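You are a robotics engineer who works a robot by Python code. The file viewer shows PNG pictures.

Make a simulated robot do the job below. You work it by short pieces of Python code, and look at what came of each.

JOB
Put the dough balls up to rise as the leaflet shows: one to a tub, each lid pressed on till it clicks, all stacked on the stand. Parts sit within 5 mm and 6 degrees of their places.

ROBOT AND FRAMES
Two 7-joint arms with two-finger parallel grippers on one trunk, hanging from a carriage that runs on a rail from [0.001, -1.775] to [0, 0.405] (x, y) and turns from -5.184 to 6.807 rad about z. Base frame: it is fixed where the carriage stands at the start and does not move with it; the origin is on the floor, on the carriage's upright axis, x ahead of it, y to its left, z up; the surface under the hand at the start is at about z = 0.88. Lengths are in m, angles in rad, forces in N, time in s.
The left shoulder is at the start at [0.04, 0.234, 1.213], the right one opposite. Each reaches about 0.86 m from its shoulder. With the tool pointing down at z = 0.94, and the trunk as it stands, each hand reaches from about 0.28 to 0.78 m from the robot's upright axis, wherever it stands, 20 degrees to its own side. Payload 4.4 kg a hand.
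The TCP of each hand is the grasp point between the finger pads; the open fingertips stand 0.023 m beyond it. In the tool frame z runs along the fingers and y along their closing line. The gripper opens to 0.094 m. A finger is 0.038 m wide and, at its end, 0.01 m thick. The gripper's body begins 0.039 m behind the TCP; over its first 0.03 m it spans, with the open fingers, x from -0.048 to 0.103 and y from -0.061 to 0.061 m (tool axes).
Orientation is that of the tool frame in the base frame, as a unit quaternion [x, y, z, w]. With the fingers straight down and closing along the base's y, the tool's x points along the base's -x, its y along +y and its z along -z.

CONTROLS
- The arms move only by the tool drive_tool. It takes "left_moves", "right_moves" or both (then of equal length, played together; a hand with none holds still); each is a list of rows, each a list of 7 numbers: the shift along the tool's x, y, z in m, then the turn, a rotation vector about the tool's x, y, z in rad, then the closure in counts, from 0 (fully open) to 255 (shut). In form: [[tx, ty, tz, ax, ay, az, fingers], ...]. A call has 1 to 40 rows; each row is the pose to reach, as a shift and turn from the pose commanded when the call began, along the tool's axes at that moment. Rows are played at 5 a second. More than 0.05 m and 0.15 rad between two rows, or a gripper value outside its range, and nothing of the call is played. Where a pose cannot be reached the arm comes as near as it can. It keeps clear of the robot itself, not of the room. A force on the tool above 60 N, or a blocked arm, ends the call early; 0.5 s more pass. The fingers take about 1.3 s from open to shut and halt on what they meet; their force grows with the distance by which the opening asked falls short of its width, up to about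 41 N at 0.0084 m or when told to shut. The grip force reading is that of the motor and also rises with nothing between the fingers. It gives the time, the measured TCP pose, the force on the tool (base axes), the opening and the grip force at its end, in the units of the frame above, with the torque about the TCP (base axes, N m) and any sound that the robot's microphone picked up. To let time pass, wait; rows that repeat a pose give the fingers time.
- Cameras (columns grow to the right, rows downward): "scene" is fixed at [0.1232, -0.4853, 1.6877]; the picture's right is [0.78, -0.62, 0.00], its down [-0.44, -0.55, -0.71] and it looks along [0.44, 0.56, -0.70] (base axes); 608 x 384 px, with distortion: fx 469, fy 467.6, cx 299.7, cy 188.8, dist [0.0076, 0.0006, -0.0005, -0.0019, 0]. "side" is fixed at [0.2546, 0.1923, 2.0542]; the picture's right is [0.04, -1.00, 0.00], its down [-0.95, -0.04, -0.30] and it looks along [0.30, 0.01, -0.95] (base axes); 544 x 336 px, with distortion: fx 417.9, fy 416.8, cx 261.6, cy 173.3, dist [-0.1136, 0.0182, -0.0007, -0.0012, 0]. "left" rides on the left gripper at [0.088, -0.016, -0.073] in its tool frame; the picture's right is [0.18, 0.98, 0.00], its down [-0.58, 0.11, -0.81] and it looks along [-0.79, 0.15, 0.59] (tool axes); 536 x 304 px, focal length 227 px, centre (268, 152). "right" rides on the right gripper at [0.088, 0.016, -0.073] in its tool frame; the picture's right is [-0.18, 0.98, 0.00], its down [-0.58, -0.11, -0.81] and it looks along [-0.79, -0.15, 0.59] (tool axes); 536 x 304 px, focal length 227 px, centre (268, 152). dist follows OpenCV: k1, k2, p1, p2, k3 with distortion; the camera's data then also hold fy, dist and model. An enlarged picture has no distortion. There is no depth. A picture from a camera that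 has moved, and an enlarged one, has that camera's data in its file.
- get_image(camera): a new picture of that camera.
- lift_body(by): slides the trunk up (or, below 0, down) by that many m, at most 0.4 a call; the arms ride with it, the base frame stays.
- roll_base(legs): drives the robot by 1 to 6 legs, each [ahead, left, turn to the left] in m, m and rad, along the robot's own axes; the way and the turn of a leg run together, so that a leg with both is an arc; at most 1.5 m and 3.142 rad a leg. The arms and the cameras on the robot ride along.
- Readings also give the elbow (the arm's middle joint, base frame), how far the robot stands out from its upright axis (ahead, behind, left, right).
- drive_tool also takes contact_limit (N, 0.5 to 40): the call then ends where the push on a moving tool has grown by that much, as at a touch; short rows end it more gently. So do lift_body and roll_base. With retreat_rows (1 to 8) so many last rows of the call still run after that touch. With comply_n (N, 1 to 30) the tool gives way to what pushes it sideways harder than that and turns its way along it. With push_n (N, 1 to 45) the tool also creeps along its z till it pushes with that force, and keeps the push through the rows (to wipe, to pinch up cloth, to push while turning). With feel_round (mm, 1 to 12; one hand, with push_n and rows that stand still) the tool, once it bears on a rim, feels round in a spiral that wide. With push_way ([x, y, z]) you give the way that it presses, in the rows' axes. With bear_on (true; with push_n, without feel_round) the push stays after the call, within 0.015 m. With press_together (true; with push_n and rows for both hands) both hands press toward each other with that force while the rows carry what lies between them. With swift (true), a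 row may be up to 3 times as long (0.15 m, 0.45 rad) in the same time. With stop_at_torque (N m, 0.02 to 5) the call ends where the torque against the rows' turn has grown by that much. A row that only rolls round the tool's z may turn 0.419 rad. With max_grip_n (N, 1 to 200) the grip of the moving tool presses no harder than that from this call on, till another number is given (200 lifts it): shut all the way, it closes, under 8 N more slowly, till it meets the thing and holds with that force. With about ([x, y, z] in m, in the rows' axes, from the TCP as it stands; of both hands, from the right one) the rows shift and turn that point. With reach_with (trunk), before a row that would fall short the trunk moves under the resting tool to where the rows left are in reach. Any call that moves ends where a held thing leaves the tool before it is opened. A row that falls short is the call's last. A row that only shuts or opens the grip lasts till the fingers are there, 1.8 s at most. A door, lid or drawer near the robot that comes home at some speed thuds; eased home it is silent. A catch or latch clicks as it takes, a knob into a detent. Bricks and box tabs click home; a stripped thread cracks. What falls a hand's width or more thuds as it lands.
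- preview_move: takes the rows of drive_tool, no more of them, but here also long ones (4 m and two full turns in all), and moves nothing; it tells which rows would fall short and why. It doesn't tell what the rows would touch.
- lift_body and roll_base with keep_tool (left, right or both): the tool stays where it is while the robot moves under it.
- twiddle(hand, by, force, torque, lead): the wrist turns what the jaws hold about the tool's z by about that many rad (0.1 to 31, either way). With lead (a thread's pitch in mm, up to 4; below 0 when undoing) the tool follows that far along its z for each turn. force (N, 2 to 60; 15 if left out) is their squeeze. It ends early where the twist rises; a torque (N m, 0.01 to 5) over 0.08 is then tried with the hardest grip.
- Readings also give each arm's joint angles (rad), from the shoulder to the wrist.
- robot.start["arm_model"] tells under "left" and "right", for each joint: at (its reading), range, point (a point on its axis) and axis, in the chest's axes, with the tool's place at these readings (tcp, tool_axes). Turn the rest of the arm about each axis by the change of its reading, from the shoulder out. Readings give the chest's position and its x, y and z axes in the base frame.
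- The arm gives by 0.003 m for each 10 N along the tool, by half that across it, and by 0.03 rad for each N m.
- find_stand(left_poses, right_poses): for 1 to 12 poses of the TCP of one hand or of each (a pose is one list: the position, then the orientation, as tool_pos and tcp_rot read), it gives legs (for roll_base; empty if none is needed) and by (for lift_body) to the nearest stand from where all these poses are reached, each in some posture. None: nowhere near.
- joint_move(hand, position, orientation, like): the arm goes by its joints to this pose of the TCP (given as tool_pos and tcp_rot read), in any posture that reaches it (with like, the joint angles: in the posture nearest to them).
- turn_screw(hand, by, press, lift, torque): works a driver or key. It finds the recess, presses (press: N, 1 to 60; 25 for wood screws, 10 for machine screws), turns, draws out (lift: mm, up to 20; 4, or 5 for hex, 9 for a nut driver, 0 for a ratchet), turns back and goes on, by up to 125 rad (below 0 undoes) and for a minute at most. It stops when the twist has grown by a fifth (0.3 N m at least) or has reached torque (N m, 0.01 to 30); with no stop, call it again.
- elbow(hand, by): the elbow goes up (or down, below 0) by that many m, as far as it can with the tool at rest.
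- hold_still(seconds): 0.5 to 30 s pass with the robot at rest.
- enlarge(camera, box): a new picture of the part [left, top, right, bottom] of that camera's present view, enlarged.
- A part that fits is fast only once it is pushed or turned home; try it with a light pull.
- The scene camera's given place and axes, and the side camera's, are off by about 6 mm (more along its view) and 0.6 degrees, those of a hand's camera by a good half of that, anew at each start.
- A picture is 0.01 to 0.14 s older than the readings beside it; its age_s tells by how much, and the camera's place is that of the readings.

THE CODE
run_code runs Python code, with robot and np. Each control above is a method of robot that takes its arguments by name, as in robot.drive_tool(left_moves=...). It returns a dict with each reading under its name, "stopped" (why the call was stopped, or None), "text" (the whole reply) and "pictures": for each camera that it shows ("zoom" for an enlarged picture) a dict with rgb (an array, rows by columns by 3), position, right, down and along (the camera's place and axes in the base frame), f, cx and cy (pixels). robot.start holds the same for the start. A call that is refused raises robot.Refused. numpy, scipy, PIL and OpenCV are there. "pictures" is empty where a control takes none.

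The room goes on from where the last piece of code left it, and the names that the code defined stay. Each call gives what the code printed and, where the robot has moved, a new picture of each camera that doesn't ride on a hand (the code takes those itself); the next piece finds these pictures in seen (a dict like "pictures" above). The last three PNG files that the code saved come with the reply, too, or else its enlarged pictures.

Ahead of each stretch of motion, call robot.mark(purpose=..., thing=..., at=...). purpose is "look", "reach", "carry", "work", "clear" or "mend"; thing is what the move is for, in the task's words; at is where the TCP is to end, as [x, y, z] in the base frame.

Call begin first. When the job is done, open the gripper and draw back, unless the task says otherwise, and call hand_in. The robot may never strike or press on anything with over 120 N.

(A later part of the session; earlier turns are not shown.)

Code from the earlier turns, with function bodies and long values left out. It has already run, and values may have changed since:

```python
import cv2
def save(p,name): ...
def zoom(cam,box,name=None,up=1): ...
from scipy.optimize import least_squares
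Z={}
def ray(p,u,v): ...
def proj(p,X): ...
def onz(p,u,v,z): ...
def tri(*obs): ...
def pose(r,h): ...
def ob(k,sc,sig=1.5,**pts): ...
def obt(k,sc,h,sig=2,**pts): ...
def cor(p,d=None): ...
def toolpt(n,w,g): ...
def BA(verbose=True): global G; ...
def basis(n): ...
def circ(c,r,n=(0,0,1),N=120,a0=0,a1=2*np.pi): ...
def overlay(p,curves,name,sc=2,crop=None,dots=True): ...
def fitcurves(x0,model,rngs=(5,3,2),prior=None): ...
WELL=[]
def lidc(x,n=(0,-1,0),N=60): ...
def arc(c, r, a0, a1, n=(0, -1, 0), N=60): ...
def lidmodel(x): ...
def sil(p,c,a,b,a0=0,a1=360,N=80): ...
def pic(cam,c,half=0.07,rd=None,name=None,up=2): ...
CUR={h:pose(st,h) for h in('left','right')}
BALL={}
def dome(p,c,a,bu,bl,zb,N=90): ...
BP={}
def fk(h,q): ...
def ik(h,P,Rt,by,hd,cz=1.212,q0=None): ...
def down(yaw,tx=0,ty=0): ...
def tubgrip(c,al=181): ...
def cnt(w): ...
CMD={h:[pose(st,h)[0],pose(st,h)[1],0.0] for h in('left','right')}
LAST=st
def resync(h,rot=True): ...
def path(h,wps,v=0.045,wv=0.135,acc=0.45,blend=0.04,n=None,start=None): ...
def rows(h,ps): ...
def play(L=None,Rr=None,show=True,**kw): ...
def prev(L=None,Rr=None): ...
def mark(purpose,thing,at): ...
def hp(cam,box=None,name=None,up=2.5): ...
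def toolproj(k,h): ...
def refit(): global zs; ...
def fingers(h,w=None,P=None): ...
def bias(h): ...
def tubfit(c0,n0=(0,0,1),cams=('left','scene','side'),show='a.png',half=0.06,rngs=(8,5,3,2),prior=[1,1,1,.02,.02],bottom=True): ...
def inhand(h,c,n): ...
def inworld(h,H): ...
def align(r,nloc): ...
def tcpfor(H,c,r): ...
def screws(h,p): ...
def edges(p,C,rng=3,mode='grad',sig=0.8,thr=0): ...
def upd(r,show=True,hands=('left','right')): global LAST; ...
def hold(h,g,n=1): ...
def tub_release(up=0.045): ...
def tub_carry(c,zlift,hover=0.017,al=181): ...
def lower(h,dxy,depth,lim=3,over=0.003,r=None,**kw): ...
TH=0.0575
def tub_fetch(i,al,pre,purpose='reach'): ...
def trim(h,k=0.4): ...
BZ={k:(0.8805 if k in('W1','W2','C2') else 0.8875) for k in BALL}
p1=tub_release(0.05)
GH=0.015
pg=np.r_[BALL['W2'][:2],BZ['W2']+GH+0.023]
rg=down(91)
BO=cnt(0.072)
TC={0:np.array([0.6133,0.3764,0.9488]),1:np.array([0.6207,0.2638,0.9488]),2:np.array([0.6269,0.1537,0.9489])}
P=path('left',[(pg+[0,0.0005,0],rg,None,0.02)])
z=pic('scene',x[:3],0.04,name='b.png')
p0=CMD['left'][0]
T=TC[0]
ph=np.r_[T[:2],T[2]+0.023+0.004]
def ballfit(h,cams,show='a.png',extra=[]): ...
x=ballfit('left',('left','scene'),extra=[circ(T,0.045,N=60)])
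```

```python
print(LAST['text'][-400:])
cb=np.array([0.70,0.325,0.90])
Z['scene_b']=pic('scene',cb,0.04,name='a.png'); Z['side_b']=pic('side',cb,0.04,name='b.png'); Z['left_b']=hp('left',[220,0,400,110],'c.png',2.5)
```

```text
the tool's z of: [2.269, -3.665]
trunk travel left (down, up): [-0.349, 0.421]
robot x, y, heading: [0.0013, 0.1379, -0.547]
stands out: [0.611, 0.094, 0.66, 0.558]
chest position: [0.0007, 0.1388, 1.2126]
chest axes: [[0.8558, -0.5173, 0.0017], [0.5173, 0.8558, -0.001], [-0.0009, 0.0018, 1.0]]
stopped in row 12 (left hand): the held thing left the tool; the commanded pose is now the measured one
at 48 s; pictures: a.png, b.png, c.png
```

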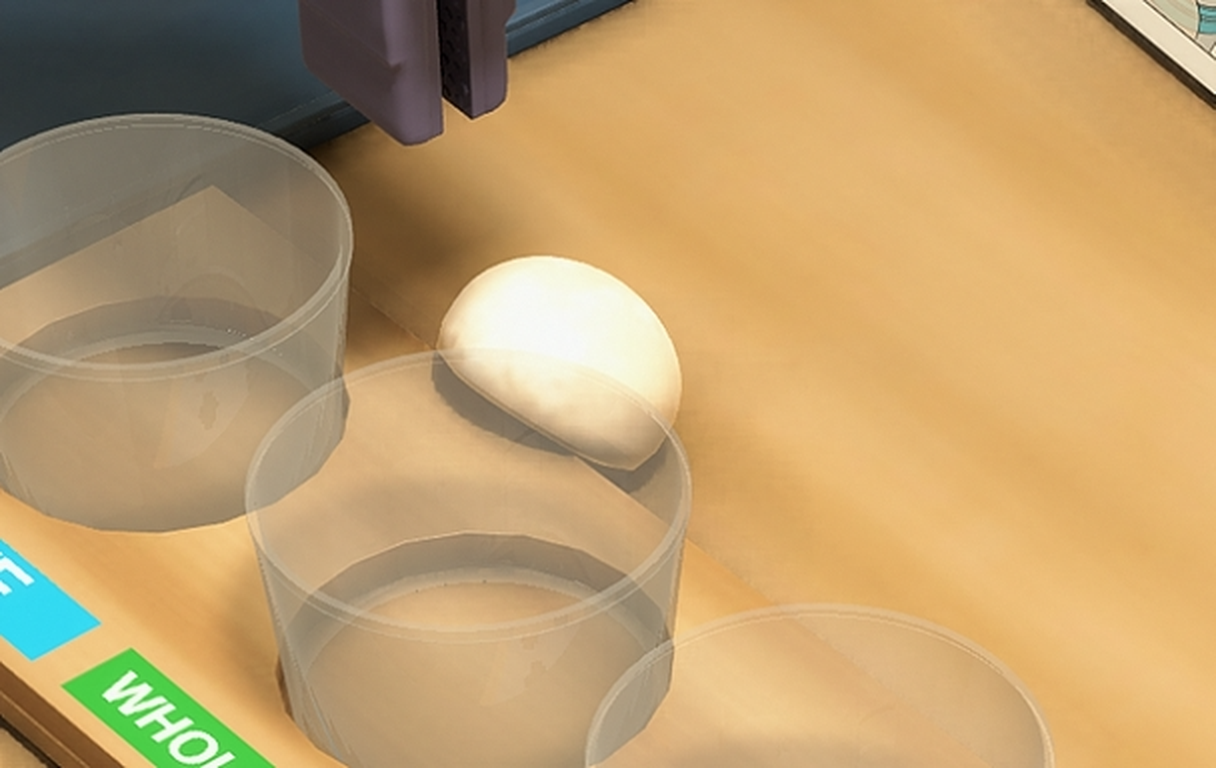

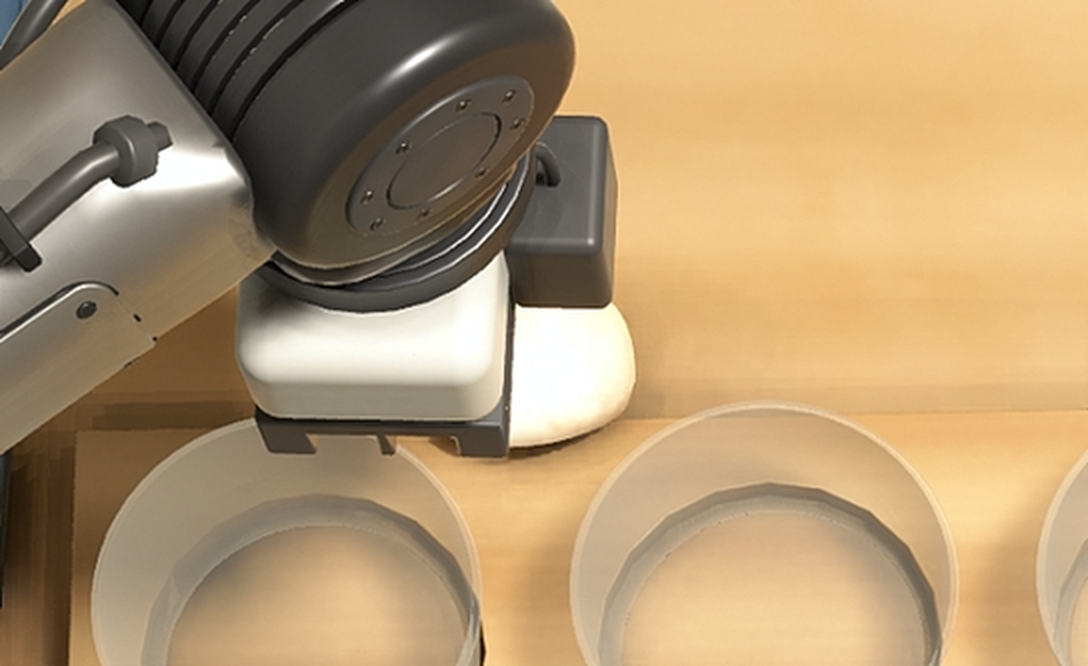

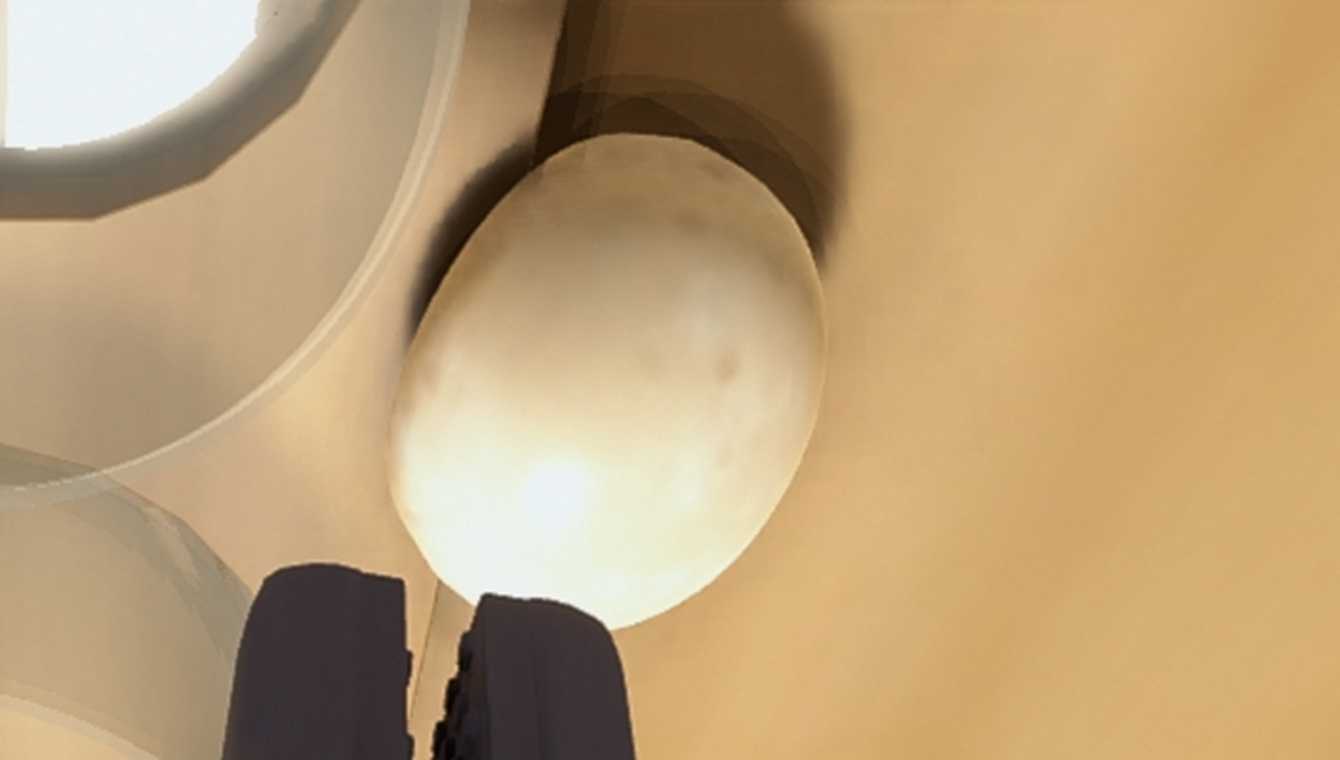

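```python
def dome2(p,c,n,a=0.0283,bu=0.027,bl=0.02,hb=0.0105,N=90):
    q=cor(p); n=np.array(n,float)/np.linalg.norm(n); P=[]
    for z in np.r_[np.linspace(-hb,0,6),bu*np.sin(np.linspace(0.06,1.55,25))]:
        P.append(circ(np.array(c)+n*z,a*np.sqrt(1-(z/(bu if z>0 else bl))**2),n,N=121))
    P=np.vstack(P); uv=proj(q,P); t=np.linspace(0,2*np.pi,N); S=uv@np.c_[np.cos(t),np.sin(t)].T; W=np.exp((S-S.max(0))/0.08); W/=W.sum(0)
    return W.T@P
c0,e=tri((cor(Z['scene_b']),560/2,368/2),(cor(Z['left_b']),608/2.5,380/2.5)); print(c0,e)
ps=[Z['scene_b'],Z['left_b'],Z['side_b']]
m=np.zeros(Z['side_b']['rgb'].shape[:2],bool); m[:,:260]=True; m[:156]=True; Z['side_b']['mask']=m
x=np.r_[c0-[0.002,0,0.004],0.7,0.04,0.02,0.0105,0.027]
x,q=fitcurves(x,lambda x:[(P,dome2(P,x[:3],[x[3],x[4],1],bl=x[5],hb=x[6],bu=x[7]),'grad') for P in ps],rngs=(12,8,5,3,2),prior=[1,1,1,1,1,.001,.001,.001]); print(x,q,np.degrees(np.arctan(x[3:5])))
ims=[overlay(P,[dome2(P,x[:3],[x[3],x[4],1],bl=x[5],hb=x[6],bu=x[7],N=50)],None,2) for P in ps]
save(np.hstack([ims[0][150:600,350:800],ims[1][80:530,280:730],ims[2][150:600,350:800]]),'a.png'); XB=x
```

```text
[0.6909 0.3317 0.9034] [0.0006, 0.0006]
[0.6902 0.3306 0.9037 1.3141 0.3987 0.0286 0.0148 0.0245] (0.44, 181) [52.7292 21.7377]
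at 48 s; pictures: a.png
```

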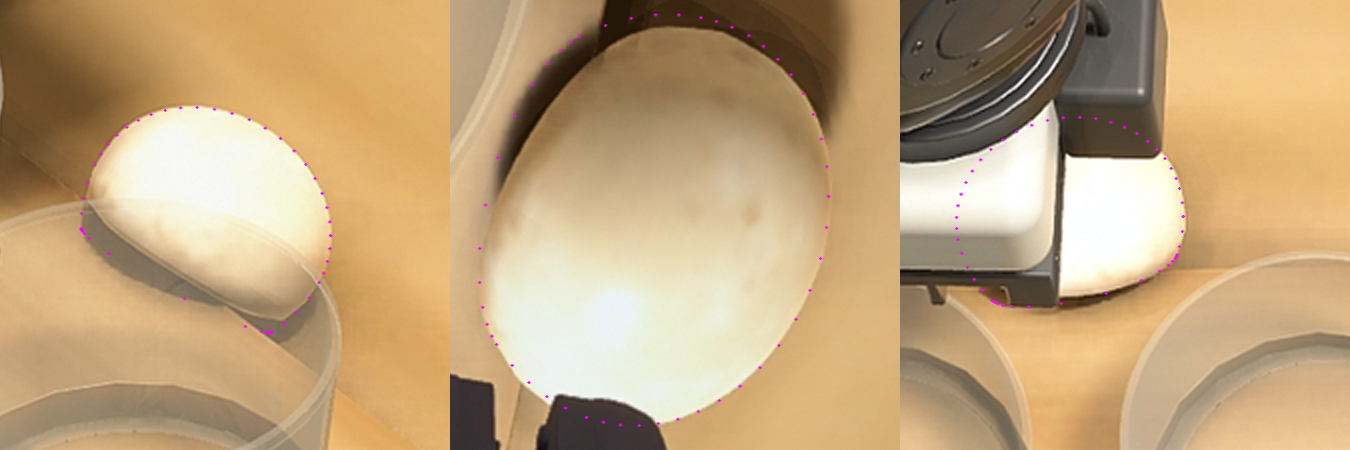

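```python
SP={'scene_b':np.array([(440,345),(450,312),(480,275),(515,259),(545,256),(590,264),(635,290),(668,330),(681,380),(676,425),(660,450),(632,470),(600,465),(560,445),(520,421),(480,396),(452,371)])/2,
'left_b':np.array([(630,133),(700,142),(770,185),(812,255),(827,330),(818,420),(780,510),(710,587),(640,623),(440,580),(400,515),(391,450),(408,360),(450,265),(505,190),(570,148)])/2.5,
'side_b':np.array([(612,307),(630,335),(635,375),(627,405),(595,428),(555,441),(515,448)])/2}
def dpts(x):
    n=np.array([x[3],x[4],1]); n/=np.linalg.norm(n); a,bu,bl,hb=x[5:9]
    return np.vstack([circ(x[:3]+n*z,a*np.sqrt(max(1-(z/(bu if z>0 else bl))**2,1e-4)),n,N=121) for z in np.r_[np.linspace(-hb,0,6),bu*np.sin(np.linspace(0.06,1.55,25))]])
t_=np.linspace(0,2*np.pi,180); D_=np.c_[np.cos(t_),np.sin(t_)]
def res(x):
    X=dpts(x); o=[]
    for k,u in SP.items(): o.append((u@D_.T-(proj(cor(Z[k]),X)@D_.T).max(0)).max(1))
    return np.r_[np.concatenate(o),(x[5:9]-[.0283,.027,.02,.0105])/[.0005,.002,.004,.002]]
s=least_squares(res,np.r_[0.69,0.331,0.902,0.7,0.04,.0283,.027,.02,.0105],x_scale=[.001]*3+[.03]*2+[.001]*4,diff_step=1e-4); XB=s.x; print(XB,np.degrees(np.arctan(XB[3:5])),np.sqrt(np.mean(s.fun**2)))
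nb=np.array([XB[3],XB[4],1]); nb/=np.linalg.norm(nb); print(nb,'lowest',dpts(XB)[:,2].min())
ims=[overlay(P,[dome2(P,XB[:3],nb,*XB[5:9],N=50)],None,2) for P in ps]
save(np.hstack([ims[0][150:600,350:800],ims[1][80:530,280:730],ims[2][150:600,350:800]]),'a.png')
```

```text
[0.6898 0.3299 0.9037 1.0367 0.1051 0.0284 0.0254 0.0216 0.0114] [46.0314  6.0021] 0.7536231856105284
[0.7178 0.0728 0.6924] lowest 0.8784427598661937
at 48 s; pictures: a.png
```

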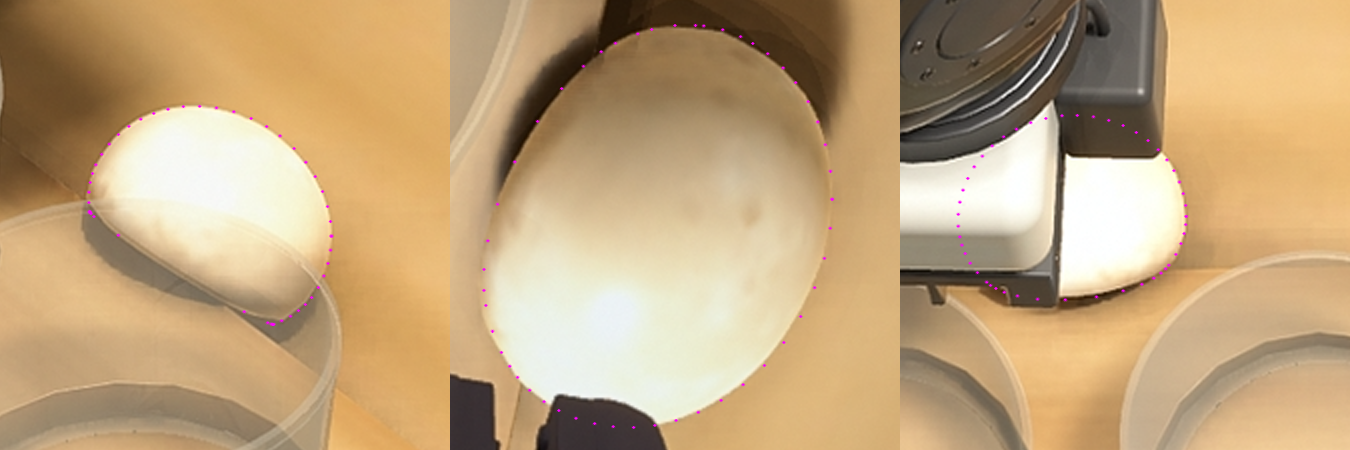

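```python
r=robot.get_image(camera='left'); print({k:v for k,v in r.items() if k not in('pictures','text')})
CMD['left'][0]=0.5*(CUR['left'][0]+CUR['left'][0]); CMD['left'][1]=down(91)
for tl in(46,41,36,30):
    rg=down(184.5,0,tl); zt=rg.apply([0,0,1]); pg=XB[:3]-zt*(0.023-0.004)
    print(tl,zt,pg,ik('left',pg,rg,0.14,-0.545,q0=LAST['left_joint angles']))
    P=path('left',[(pg-zt*0.06+[0,0,.03],rg,BO),(pg-zt*0.03,rg,BO,0.03),(pg,rg,BO,0.015)]); prev(P)
```

```text
{'stopped': None, 'taken': ''}
46 [-0.7171 -0.0564 -0.6947] [0.7034 0.331  0.9169] (array([ 1.293 ,  0.8207, -1.6946,  0.5801,  2.0295, -1.9871,  0.3773]), 0.0, 0.689, array([0.5145, 0.3979, 1.132 ]))
20 rows: left hand would fall short: row 15, 16 (row 15: joint 3, 6 at its end (1 is at the shoulder); short by 0.003 m and 0.105 rad; another posture of the arm reaches the last pose; with reach_with the robot looks for a place from which the rows are in reach)
41 [-0.654  -0.0515 -0.7547] [0.7022 0.3309 0.9181] (array([ 1.1644,  0.8916, -1.3105,  0.7457,  1.7668, -1.9871,  0.4915]), 0.0, 0.675, array([0.5029, 0.4278, 1.1171]))
19 rows: every row is in reach
36 [-0.586  -0.0461 -0.809 ] [0.7009 0.3308 0.9191] (array([ 1.042 ,  0.9242, -1.0438,  0.8782,  1.5963, -1.9871,  0.5617]), 0.0, 0.661, array([0.4915, 0.4466, 1.1008]))
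19 rows: every row is in reach
30 [-0.4985 -0.0392 -0.866 ] [0.6992 0.3306 0.9202] (array([ 0.9082,  0.9374, -0.7972,  1.0149,  1.4383, -1.9845,  0.616 ]), 0.0, 0.643, array([0.4784, 0.4616, 1.0817]))
19 rows: every row is in reach
at 48 s; pictures: scene, side
```

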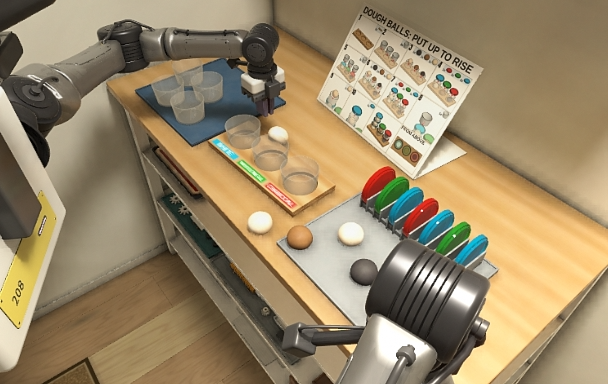

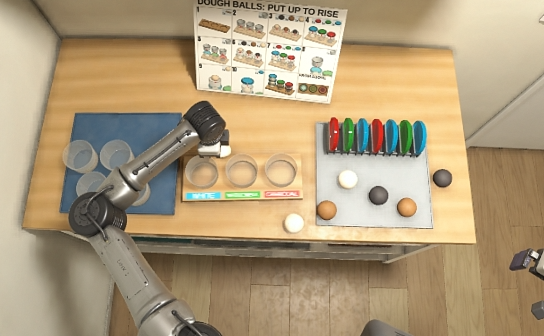

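```python
rg=down(184.5,0,39); zt=rg.apply([0,0,1]); pg=XB[:3]-zt*(0.023-0.004)
mark('mend','white dough ball',pg)
P=path('left',[(pg-zt*0.06+[0,0,.035],rg,BO),(pg-zt*0.03,rg,BO,0.03),(pg,rg,BO,0.015)]); play(P,contact_limit=None) if False else play(P)
z=hp('left'); overlay(z,[dome2(z,XB[:3],nb,*XB[5:9]),fingers('left')],'a.png',2.5); z=pic('scene',XB[:3],0.04); overlay(z,[fingers('left')],'b.png',2);
```

```text
t 52.5 stopped: -
  left [0.7011 0.3336 0.9176] err [-0.6  2.8 -0.9] [-1. -1. -4.] w 0.0717 grip 0.0 F [0.0, 0.0, 0.6] T [0.02, 0.01, -0.03] elb [0.51 0.44 1.14]
at 52 s; pictures: scene, side, a.png, b.png
```

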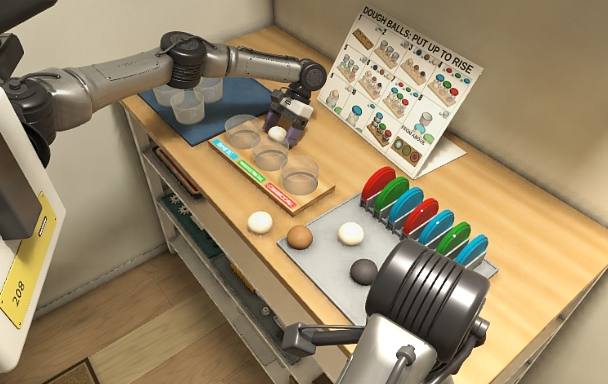

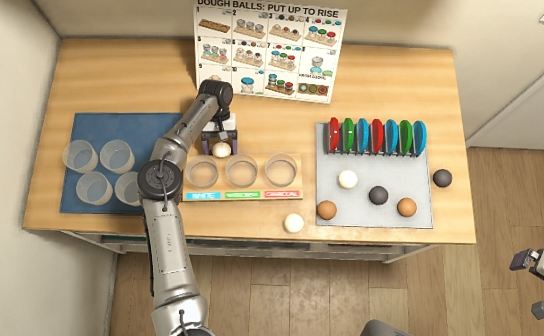

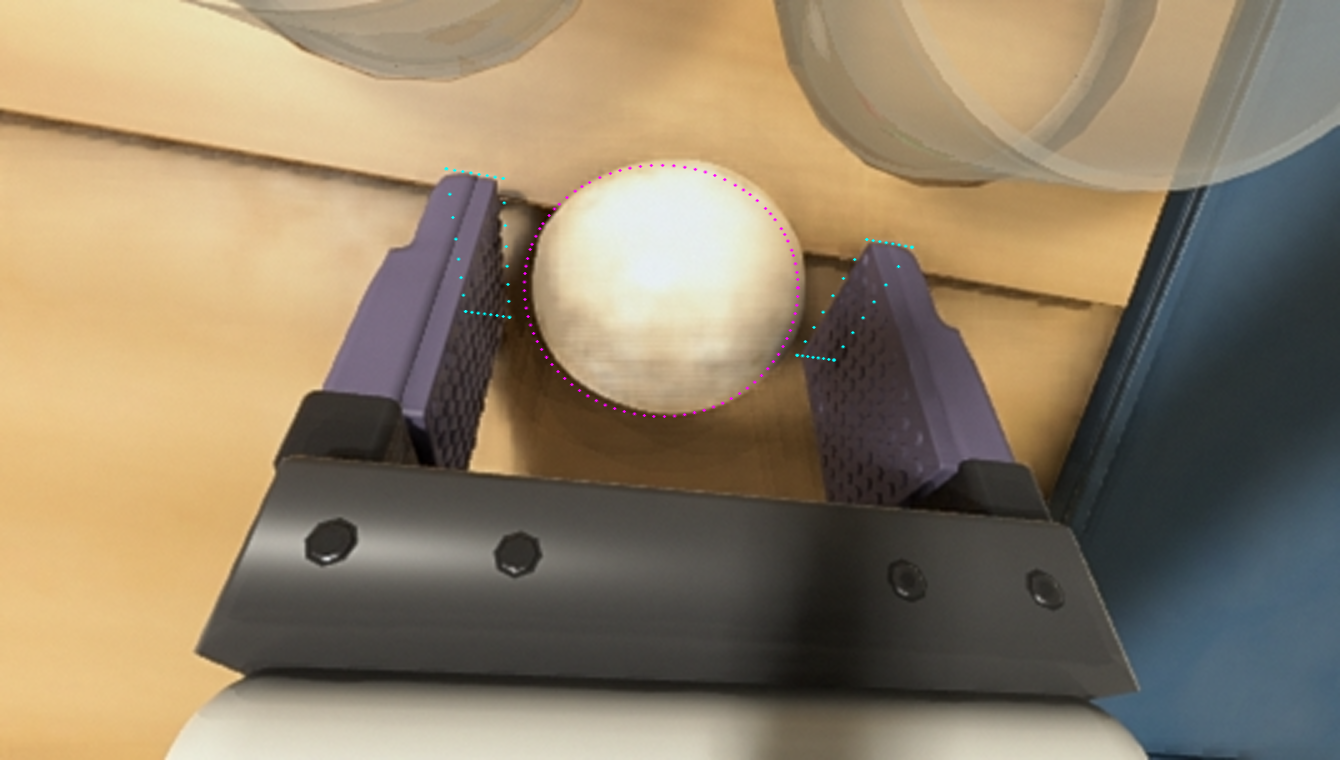

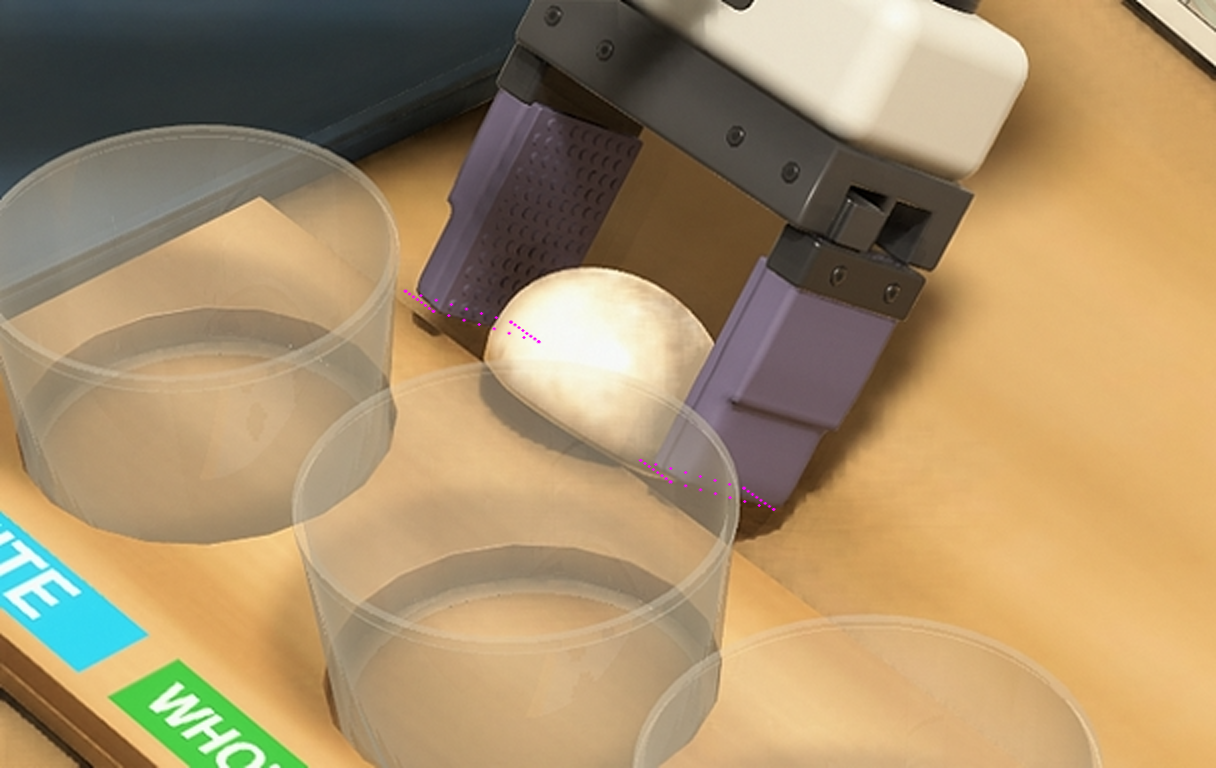

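```python
p0=CMD['left'][0]+[0,-0.0012,0]
play([(p0,CMD['left'][1],255)],max_grip_n=15)
CMD['left'][0]=CMD['left'][0]+[-0.0003,0.0018,-0.0005]
z=hp('left',None,'b.png',2.5)
assert 0.052<CUR['left'][2]<0.058
rp=down(184,0,-4); T=TC[0]; zt=rp.apply([0,0,1]); ph=T+[0,0,0.008]-zt*0.019
p0=CMD['left'][0]; mark('carry','white dough ball',ph-[0,0,0.015])
r=play(path('left',[(p0+[0.004,0,.03],down(184,0,33),None,0.02),([0.69,0.335,1.0],down(184,0,8),None,0.03),(ph+[0,0,.028],rp,None,0.03),(ph,rp,None,0.015)],blend=0.02))
GH=0.0072
x=ballfit('left',('left','scene'),extra=[circ(T,0.045,N=60)])
```

```text
t 53.6 stopped: -
  left [0.7021 0.331  0.9159] err [ 0.4  1.4 -2.6] [-1. -1. -4.] w 0.0573 grip 0.1 F [-0.1, 1.0, 0.8] T [-0.02, 0.0, 0.0] elb [0.51 0.44 1.14]
t 56.6 stopped: -
  left [0.6118 0.376  0.9748] err [-0.2 -0.3 -1. ] [-2. -6.  4.] w 0.0547 grip 12.1 F [-0.4, 0.2, -0.3] T [0.0, -0.02, -0.01] elb [0.39 0.61 1.2 ]
ball [0.6119 0.377  0.9536] in hand [0.0014 0.001  0.0211] (0.94, 123)
at 57 s; pictures: scene, side, b.png, a.png
```

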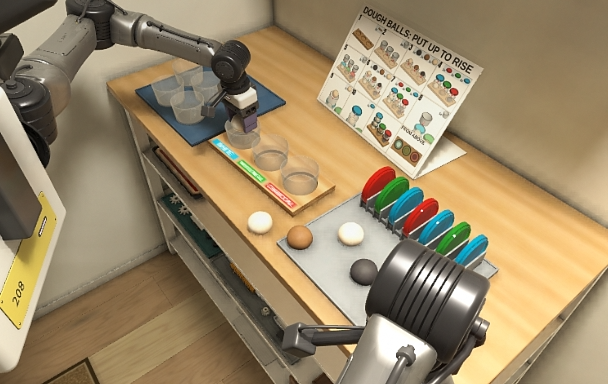

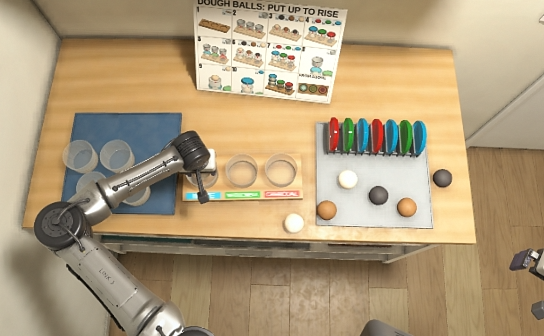

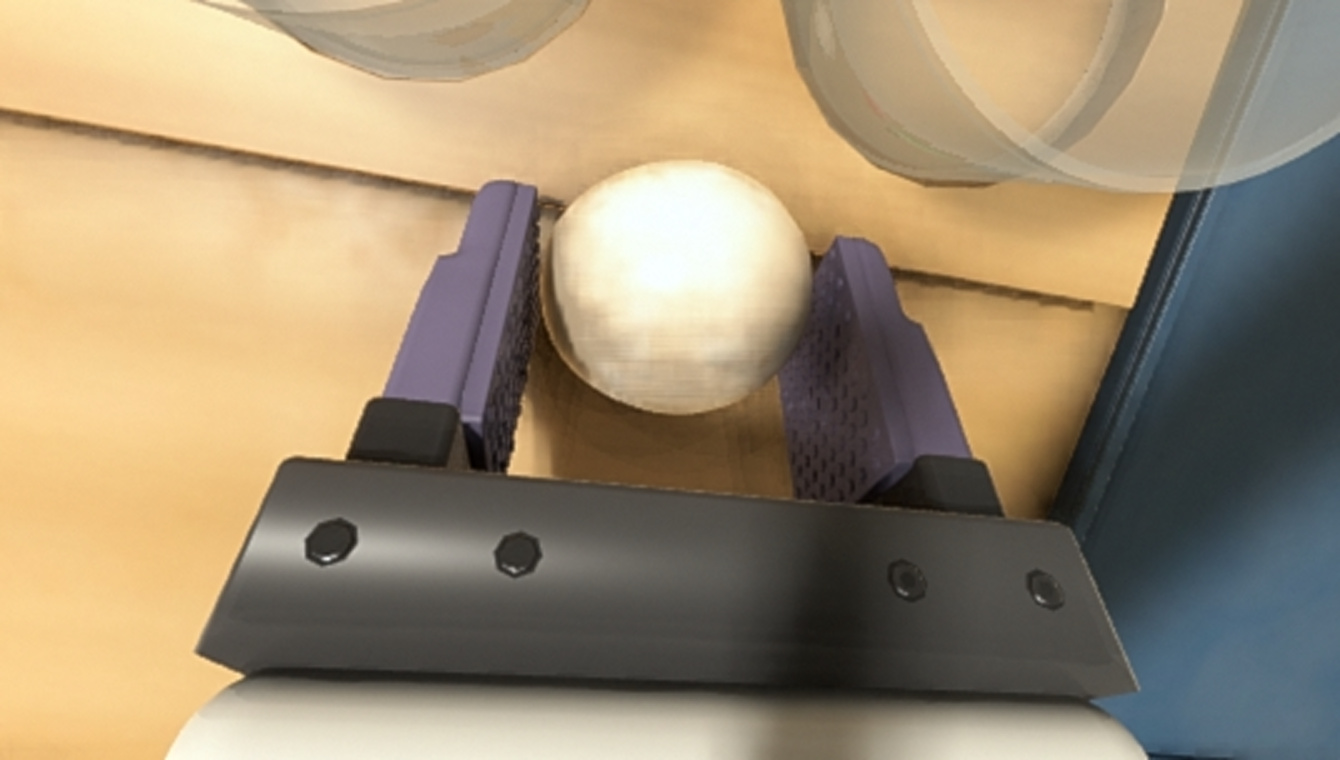

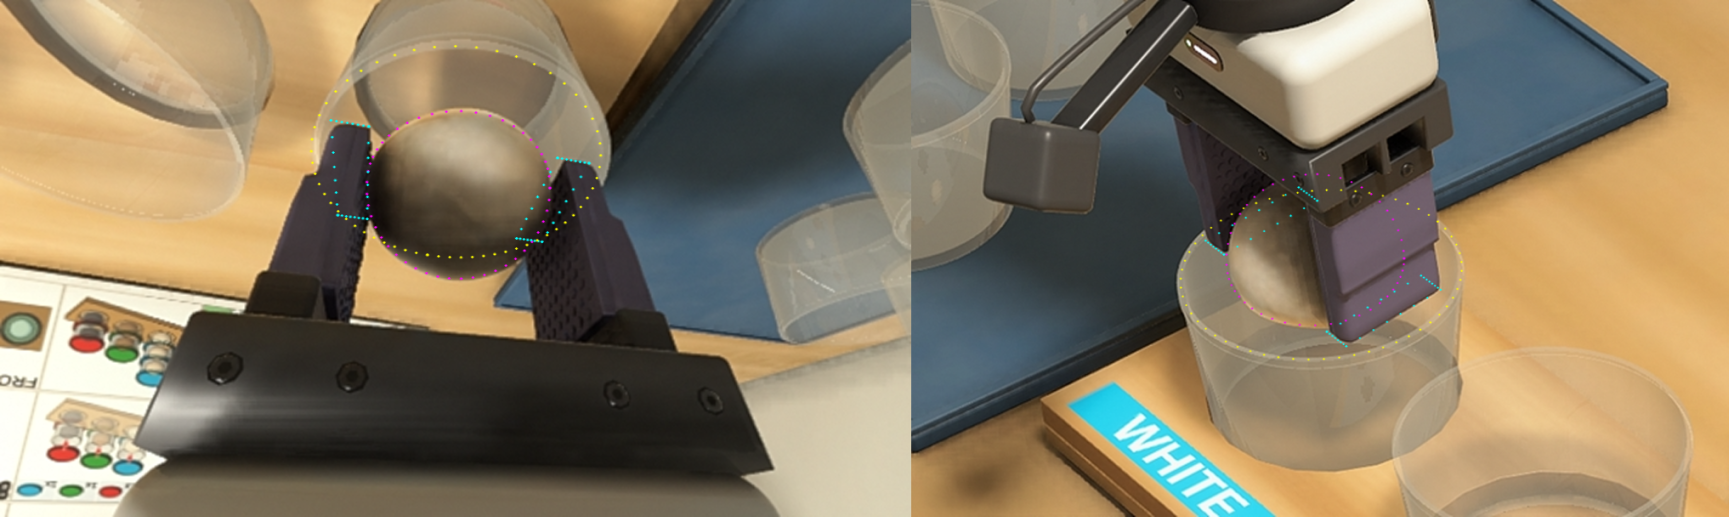

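```python
p0=CMD['left'][0]; r0=CMD['left'][1]; mark('carry','white dough ball',p0-[0,0,0.013])
r=play([(p0+[0.0008,0,-d],r0,255) for d in(0.003,0.0065,0.0095,0.012)],contact_limit=2)
mark('clear','white dough ball',CMD['left'][0])
r=play(hold('left',cnt(0.0585),2))
z=hp('left',None,'a.png',2.5); z=pic('scene',TC[0]-[0,0,.025],0.05,name='b.png')
```

```text
t 57.8 stopped: stopped in row 3 (left hand): the force on the tool changed by as much as was asked; the commanded pose now li
  left [0.6118 0.3758 0.9692] err [-1.  -0.5  5.4] [-2. -6.  4.] w 0.0547 grip 12.4 F [-0.3, 0.8, -0.4] T [0.02, 0.01, -0.03] elb [0.39 0.62 1.2 ]
t 58.7 stopped: -
  left [0.6118 0.3758 0.9695] err [0.  0.  0.3] [-4. -6.  4.] w 0.0576 grip 0.0 F [-0.1, -0.4, -0.4] T [-0.02, 0.02, -0.04] elb [0.39 0.62 1.2 ]
at 59 s; pictures: scene, side, a.png, b.png
```

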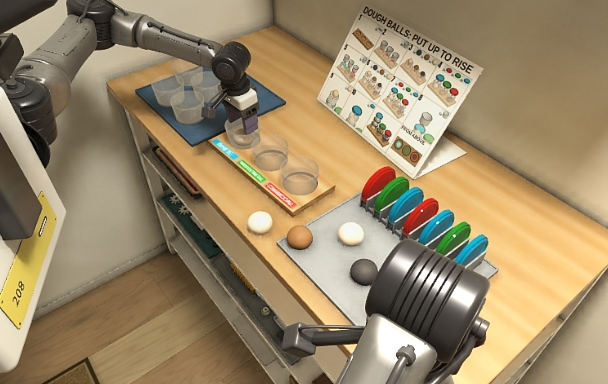

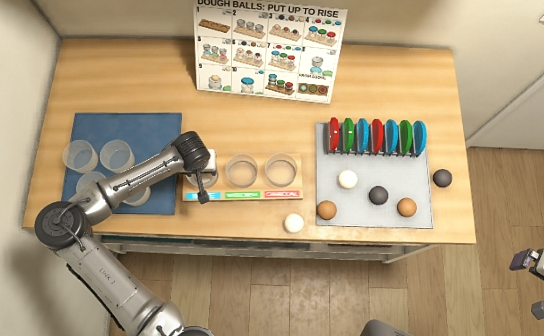

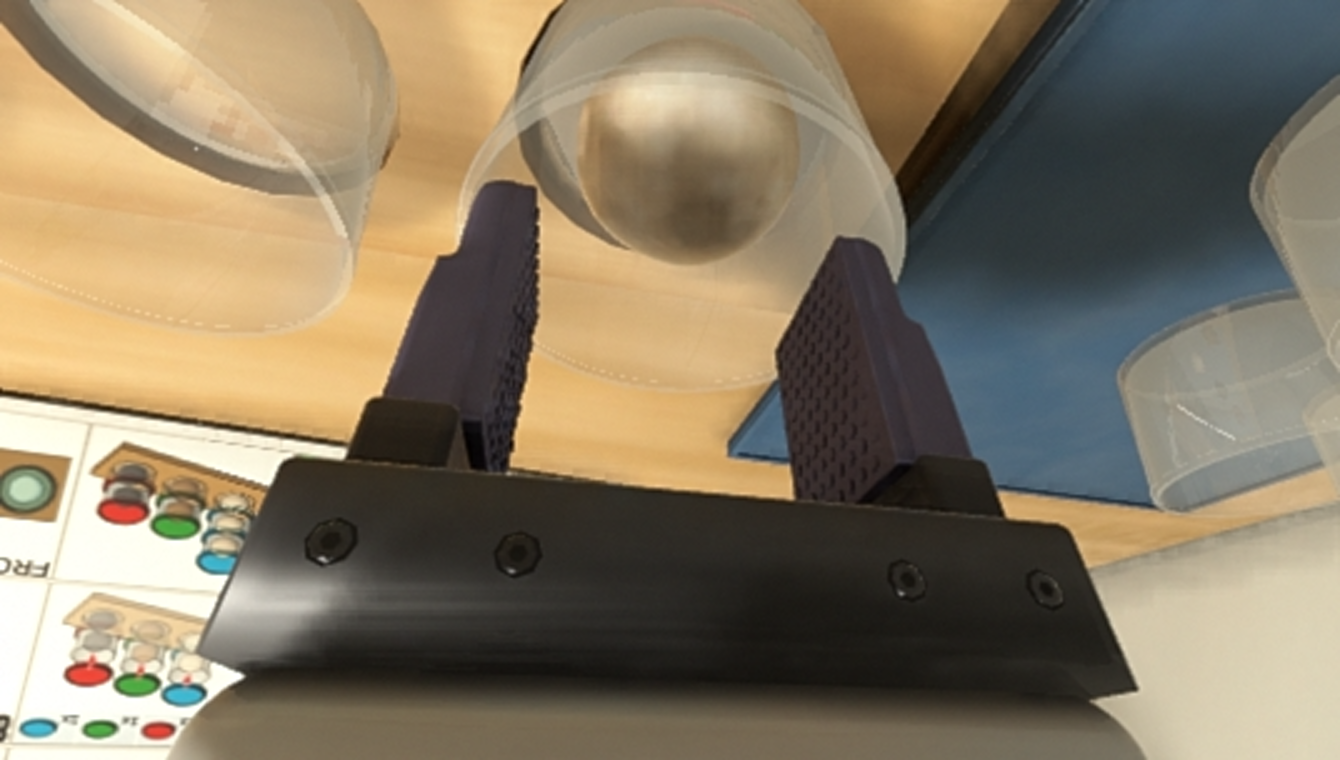

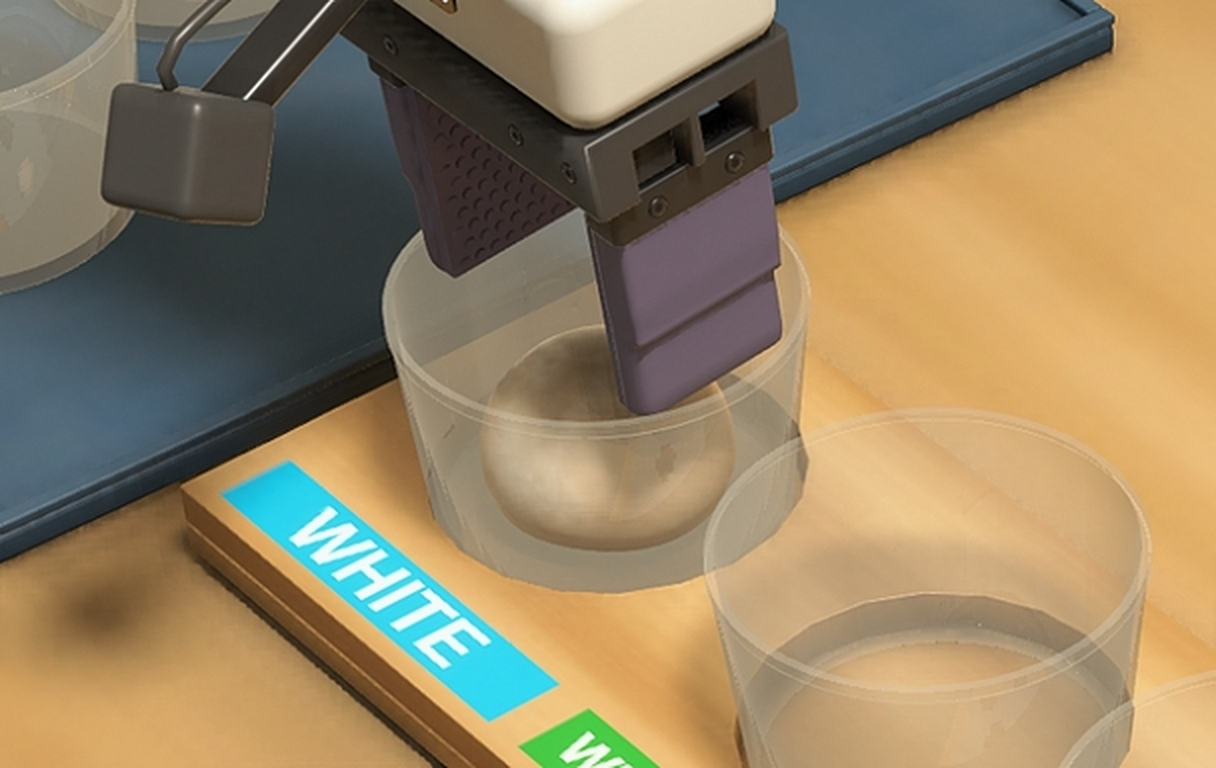

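```python
GH=0.0065
def grip(h,N,wmax,fmin=4):
    r=play(*([hold(h,255)] if h=='left' else [None,hold(h,255)]),max_grip_n=N,show=False)
    k=0
    while r[h+'_gripper_force']<fmin and k<3:
        r=play(*([hold(h,255,2)] if h=='left' else [None,hold(h,255,2)]),show=False); k+=1
    print('grip',r['t'],r[h+'_gripper_width'],r[h+'_gripper_force'],k,r[h+'_wrist_force']); return r
def go(h,wps,**kw):
    pk={k:kw.pop(k) for k in('blend','v','acc') if k in kw}; P=path(h,wps,**pk); return play(P,**kw) if h=='left' else play(None,P,**kw)
BO=cnt(0.068)
def ball_fetch(h,k,yaw,pre,thing,zt=1.005):
    pg=np.r_[BALL[k][:2],BZ[k]+GH+0.023]; rg=down(yaw); mark('reach',thing,pg)
    go(h,pre+[(np.r_[pg[:2],zt],rg,BO),(pg+[0,0,0.03],rg,BO,0.03),(pg,rg,BO,0.015)],blend=0.03)
def ballin(T,cams=('scene','side'),show='a.png'):
    c0=np.array(T)-[0,0,TH-0.003-0.0114]; ps=[hp(c) if c in('left','right') else pic(c,c0+[0,0,.01],0.055) for c in cams]
    x,q=fitcurves(c0,lambda x:[(P,dome2(P,x,[0,0,1],*XB[5:9]),'grad') for P in ps],rngs=(9,6,4,2),prior=[1,1,.0005])
    ims=[overlay(P,[dome2(P,x,[0,0,1],*XB[5:9],N=50),circ(T,.045,N=50)],None,2) for P in ps]; H=min(i.shape[0] for i in ims)
    if show: save(cv2.resize(np.hstack([cv2.resize(i,(int(i.shape[1]*H/i.shape[0]),H)) for i in ims]),None,fx=.75,fy=.75,interpolation=cv2.INTER_AREA),show)
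    print('ball',x,'off centre mm',((x-T)[:2]*1000).round(1),q); return x
p0=CMD['left'][0]
ball_fetch('left','B1',184,[(p0+[0,0,.045],None,None,0.025)],'wholemeal dough ball',1.01)
c,n=tubfit(TC[0],cams=('scene','side'),show=None,bottom=False,rngs=(4,3,2)); TC[0]=c
ballin(TC[0])
z=hp('left'); x=BALL['B1']; overlay(z,[dome2(z,x[:3],[0,0,1],*XB[5:9]),fingers('left')],'b.png',2);
```

```text
t 62.4 stopped: -
  left [0.5243 0.0214 0.9159] err [ 1.5  0.7 -1.1] [-2. -4.  2.] w 0.0683 grip 0.0 F [1.1, -0.1, -0.5] T [0.0, -0.01, -0.02] elb [0.52 0.34 1.13]
tub rim [0.613  0.3751 0.9509] tilt deg [0.09 0.1 ] foot [0.6129 0.375  0.8934] (0.78, 63)
ball [0.6109 0.3722 0.9089] off centre mm [-2.1 -2.9] (0.75, 90)
at 62 s; pictures: scene, side, a.png, b.png
```

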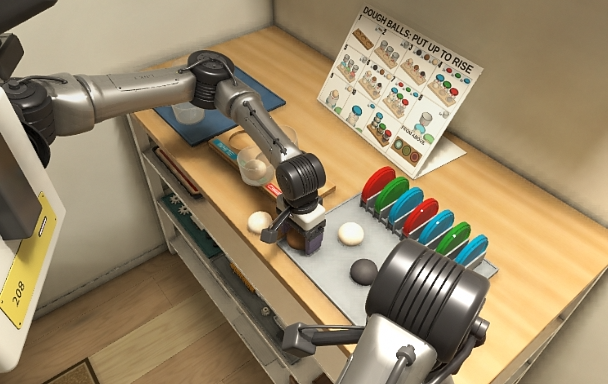

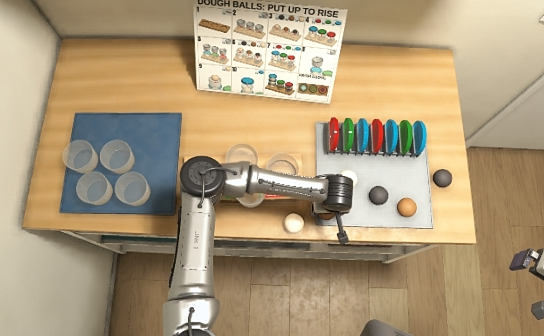

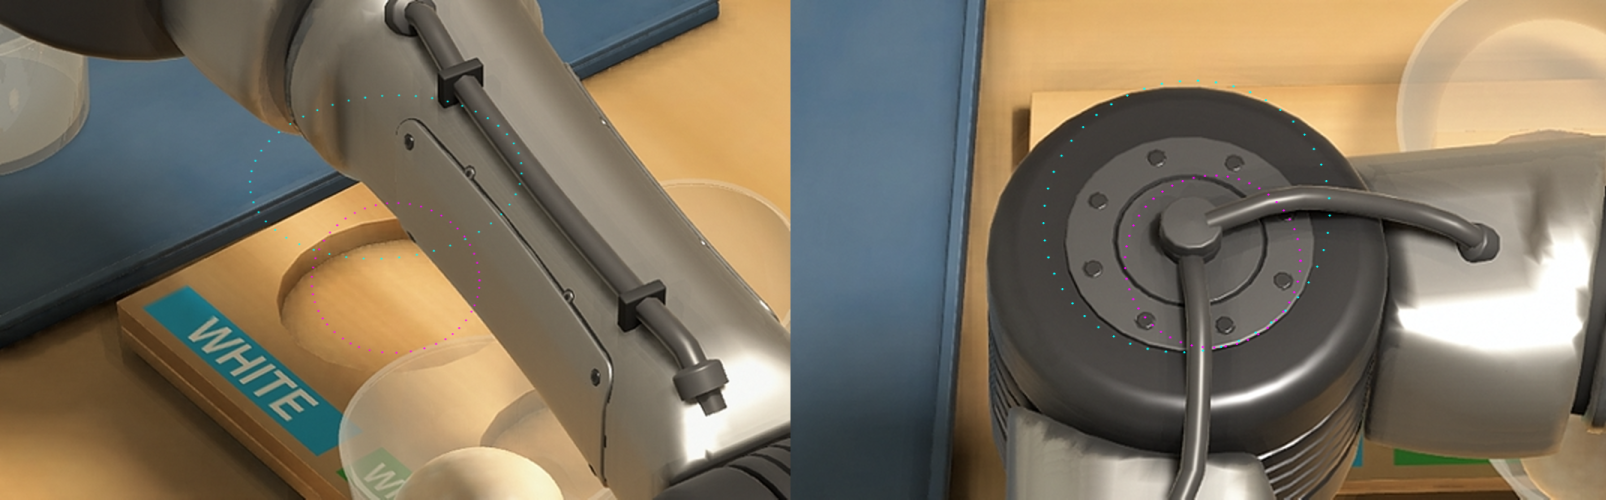

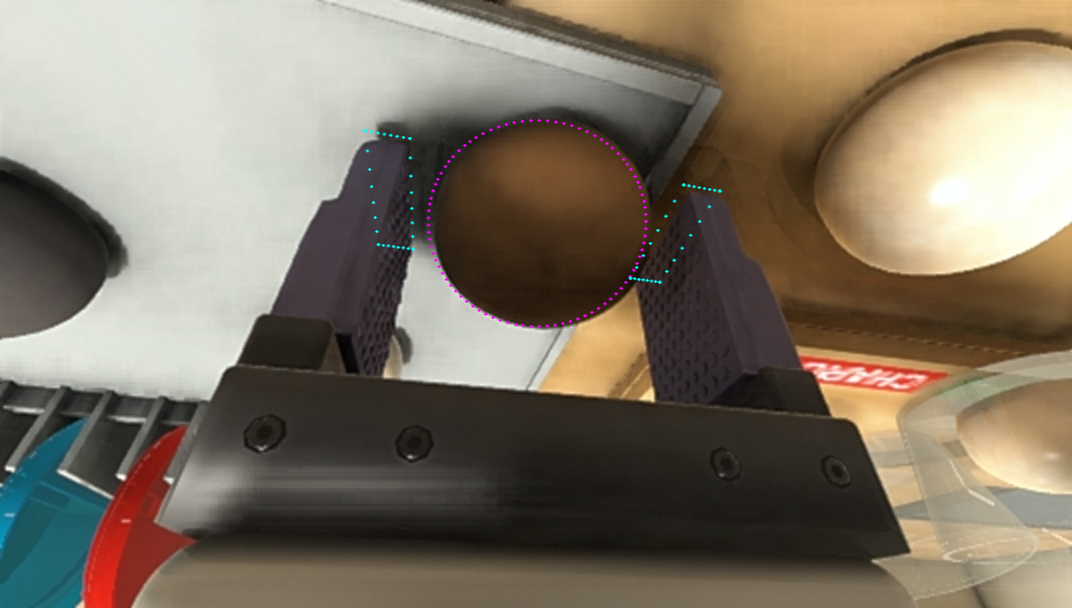

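```python
print(LAST['text'][-300:])
TC[0]=np.array([0.6133,0.3764,0.9488])
Z['scene_m']=hp('scene',[205,105,345,215],'a.png',2.5)
Z['side_m']=hp('side',[175,135,315,230],'b.png',2.5)
Z['left_m']=hp('left',[380,140,536,304],'c.png',2.5)
```

```text
low a turn about the tool's z of: [4.712, -1.222]
trunk travel left (down, up): [-0.347, 0.423]
robot x, y, heading: [0.0013, 0.1381, -0.546]
stands out: [0.609, 0.094, 0.512, 0.557]
chest position: [0.0007, 0.1409, 1.2098]
chest axes: [[0.8559, -0.5172, 0.0], [0.5172, 0.8559, 0.0], [0.0, 0.0, 1.0]]
at 62 s; pictures: a.png, b.png, c.png
```

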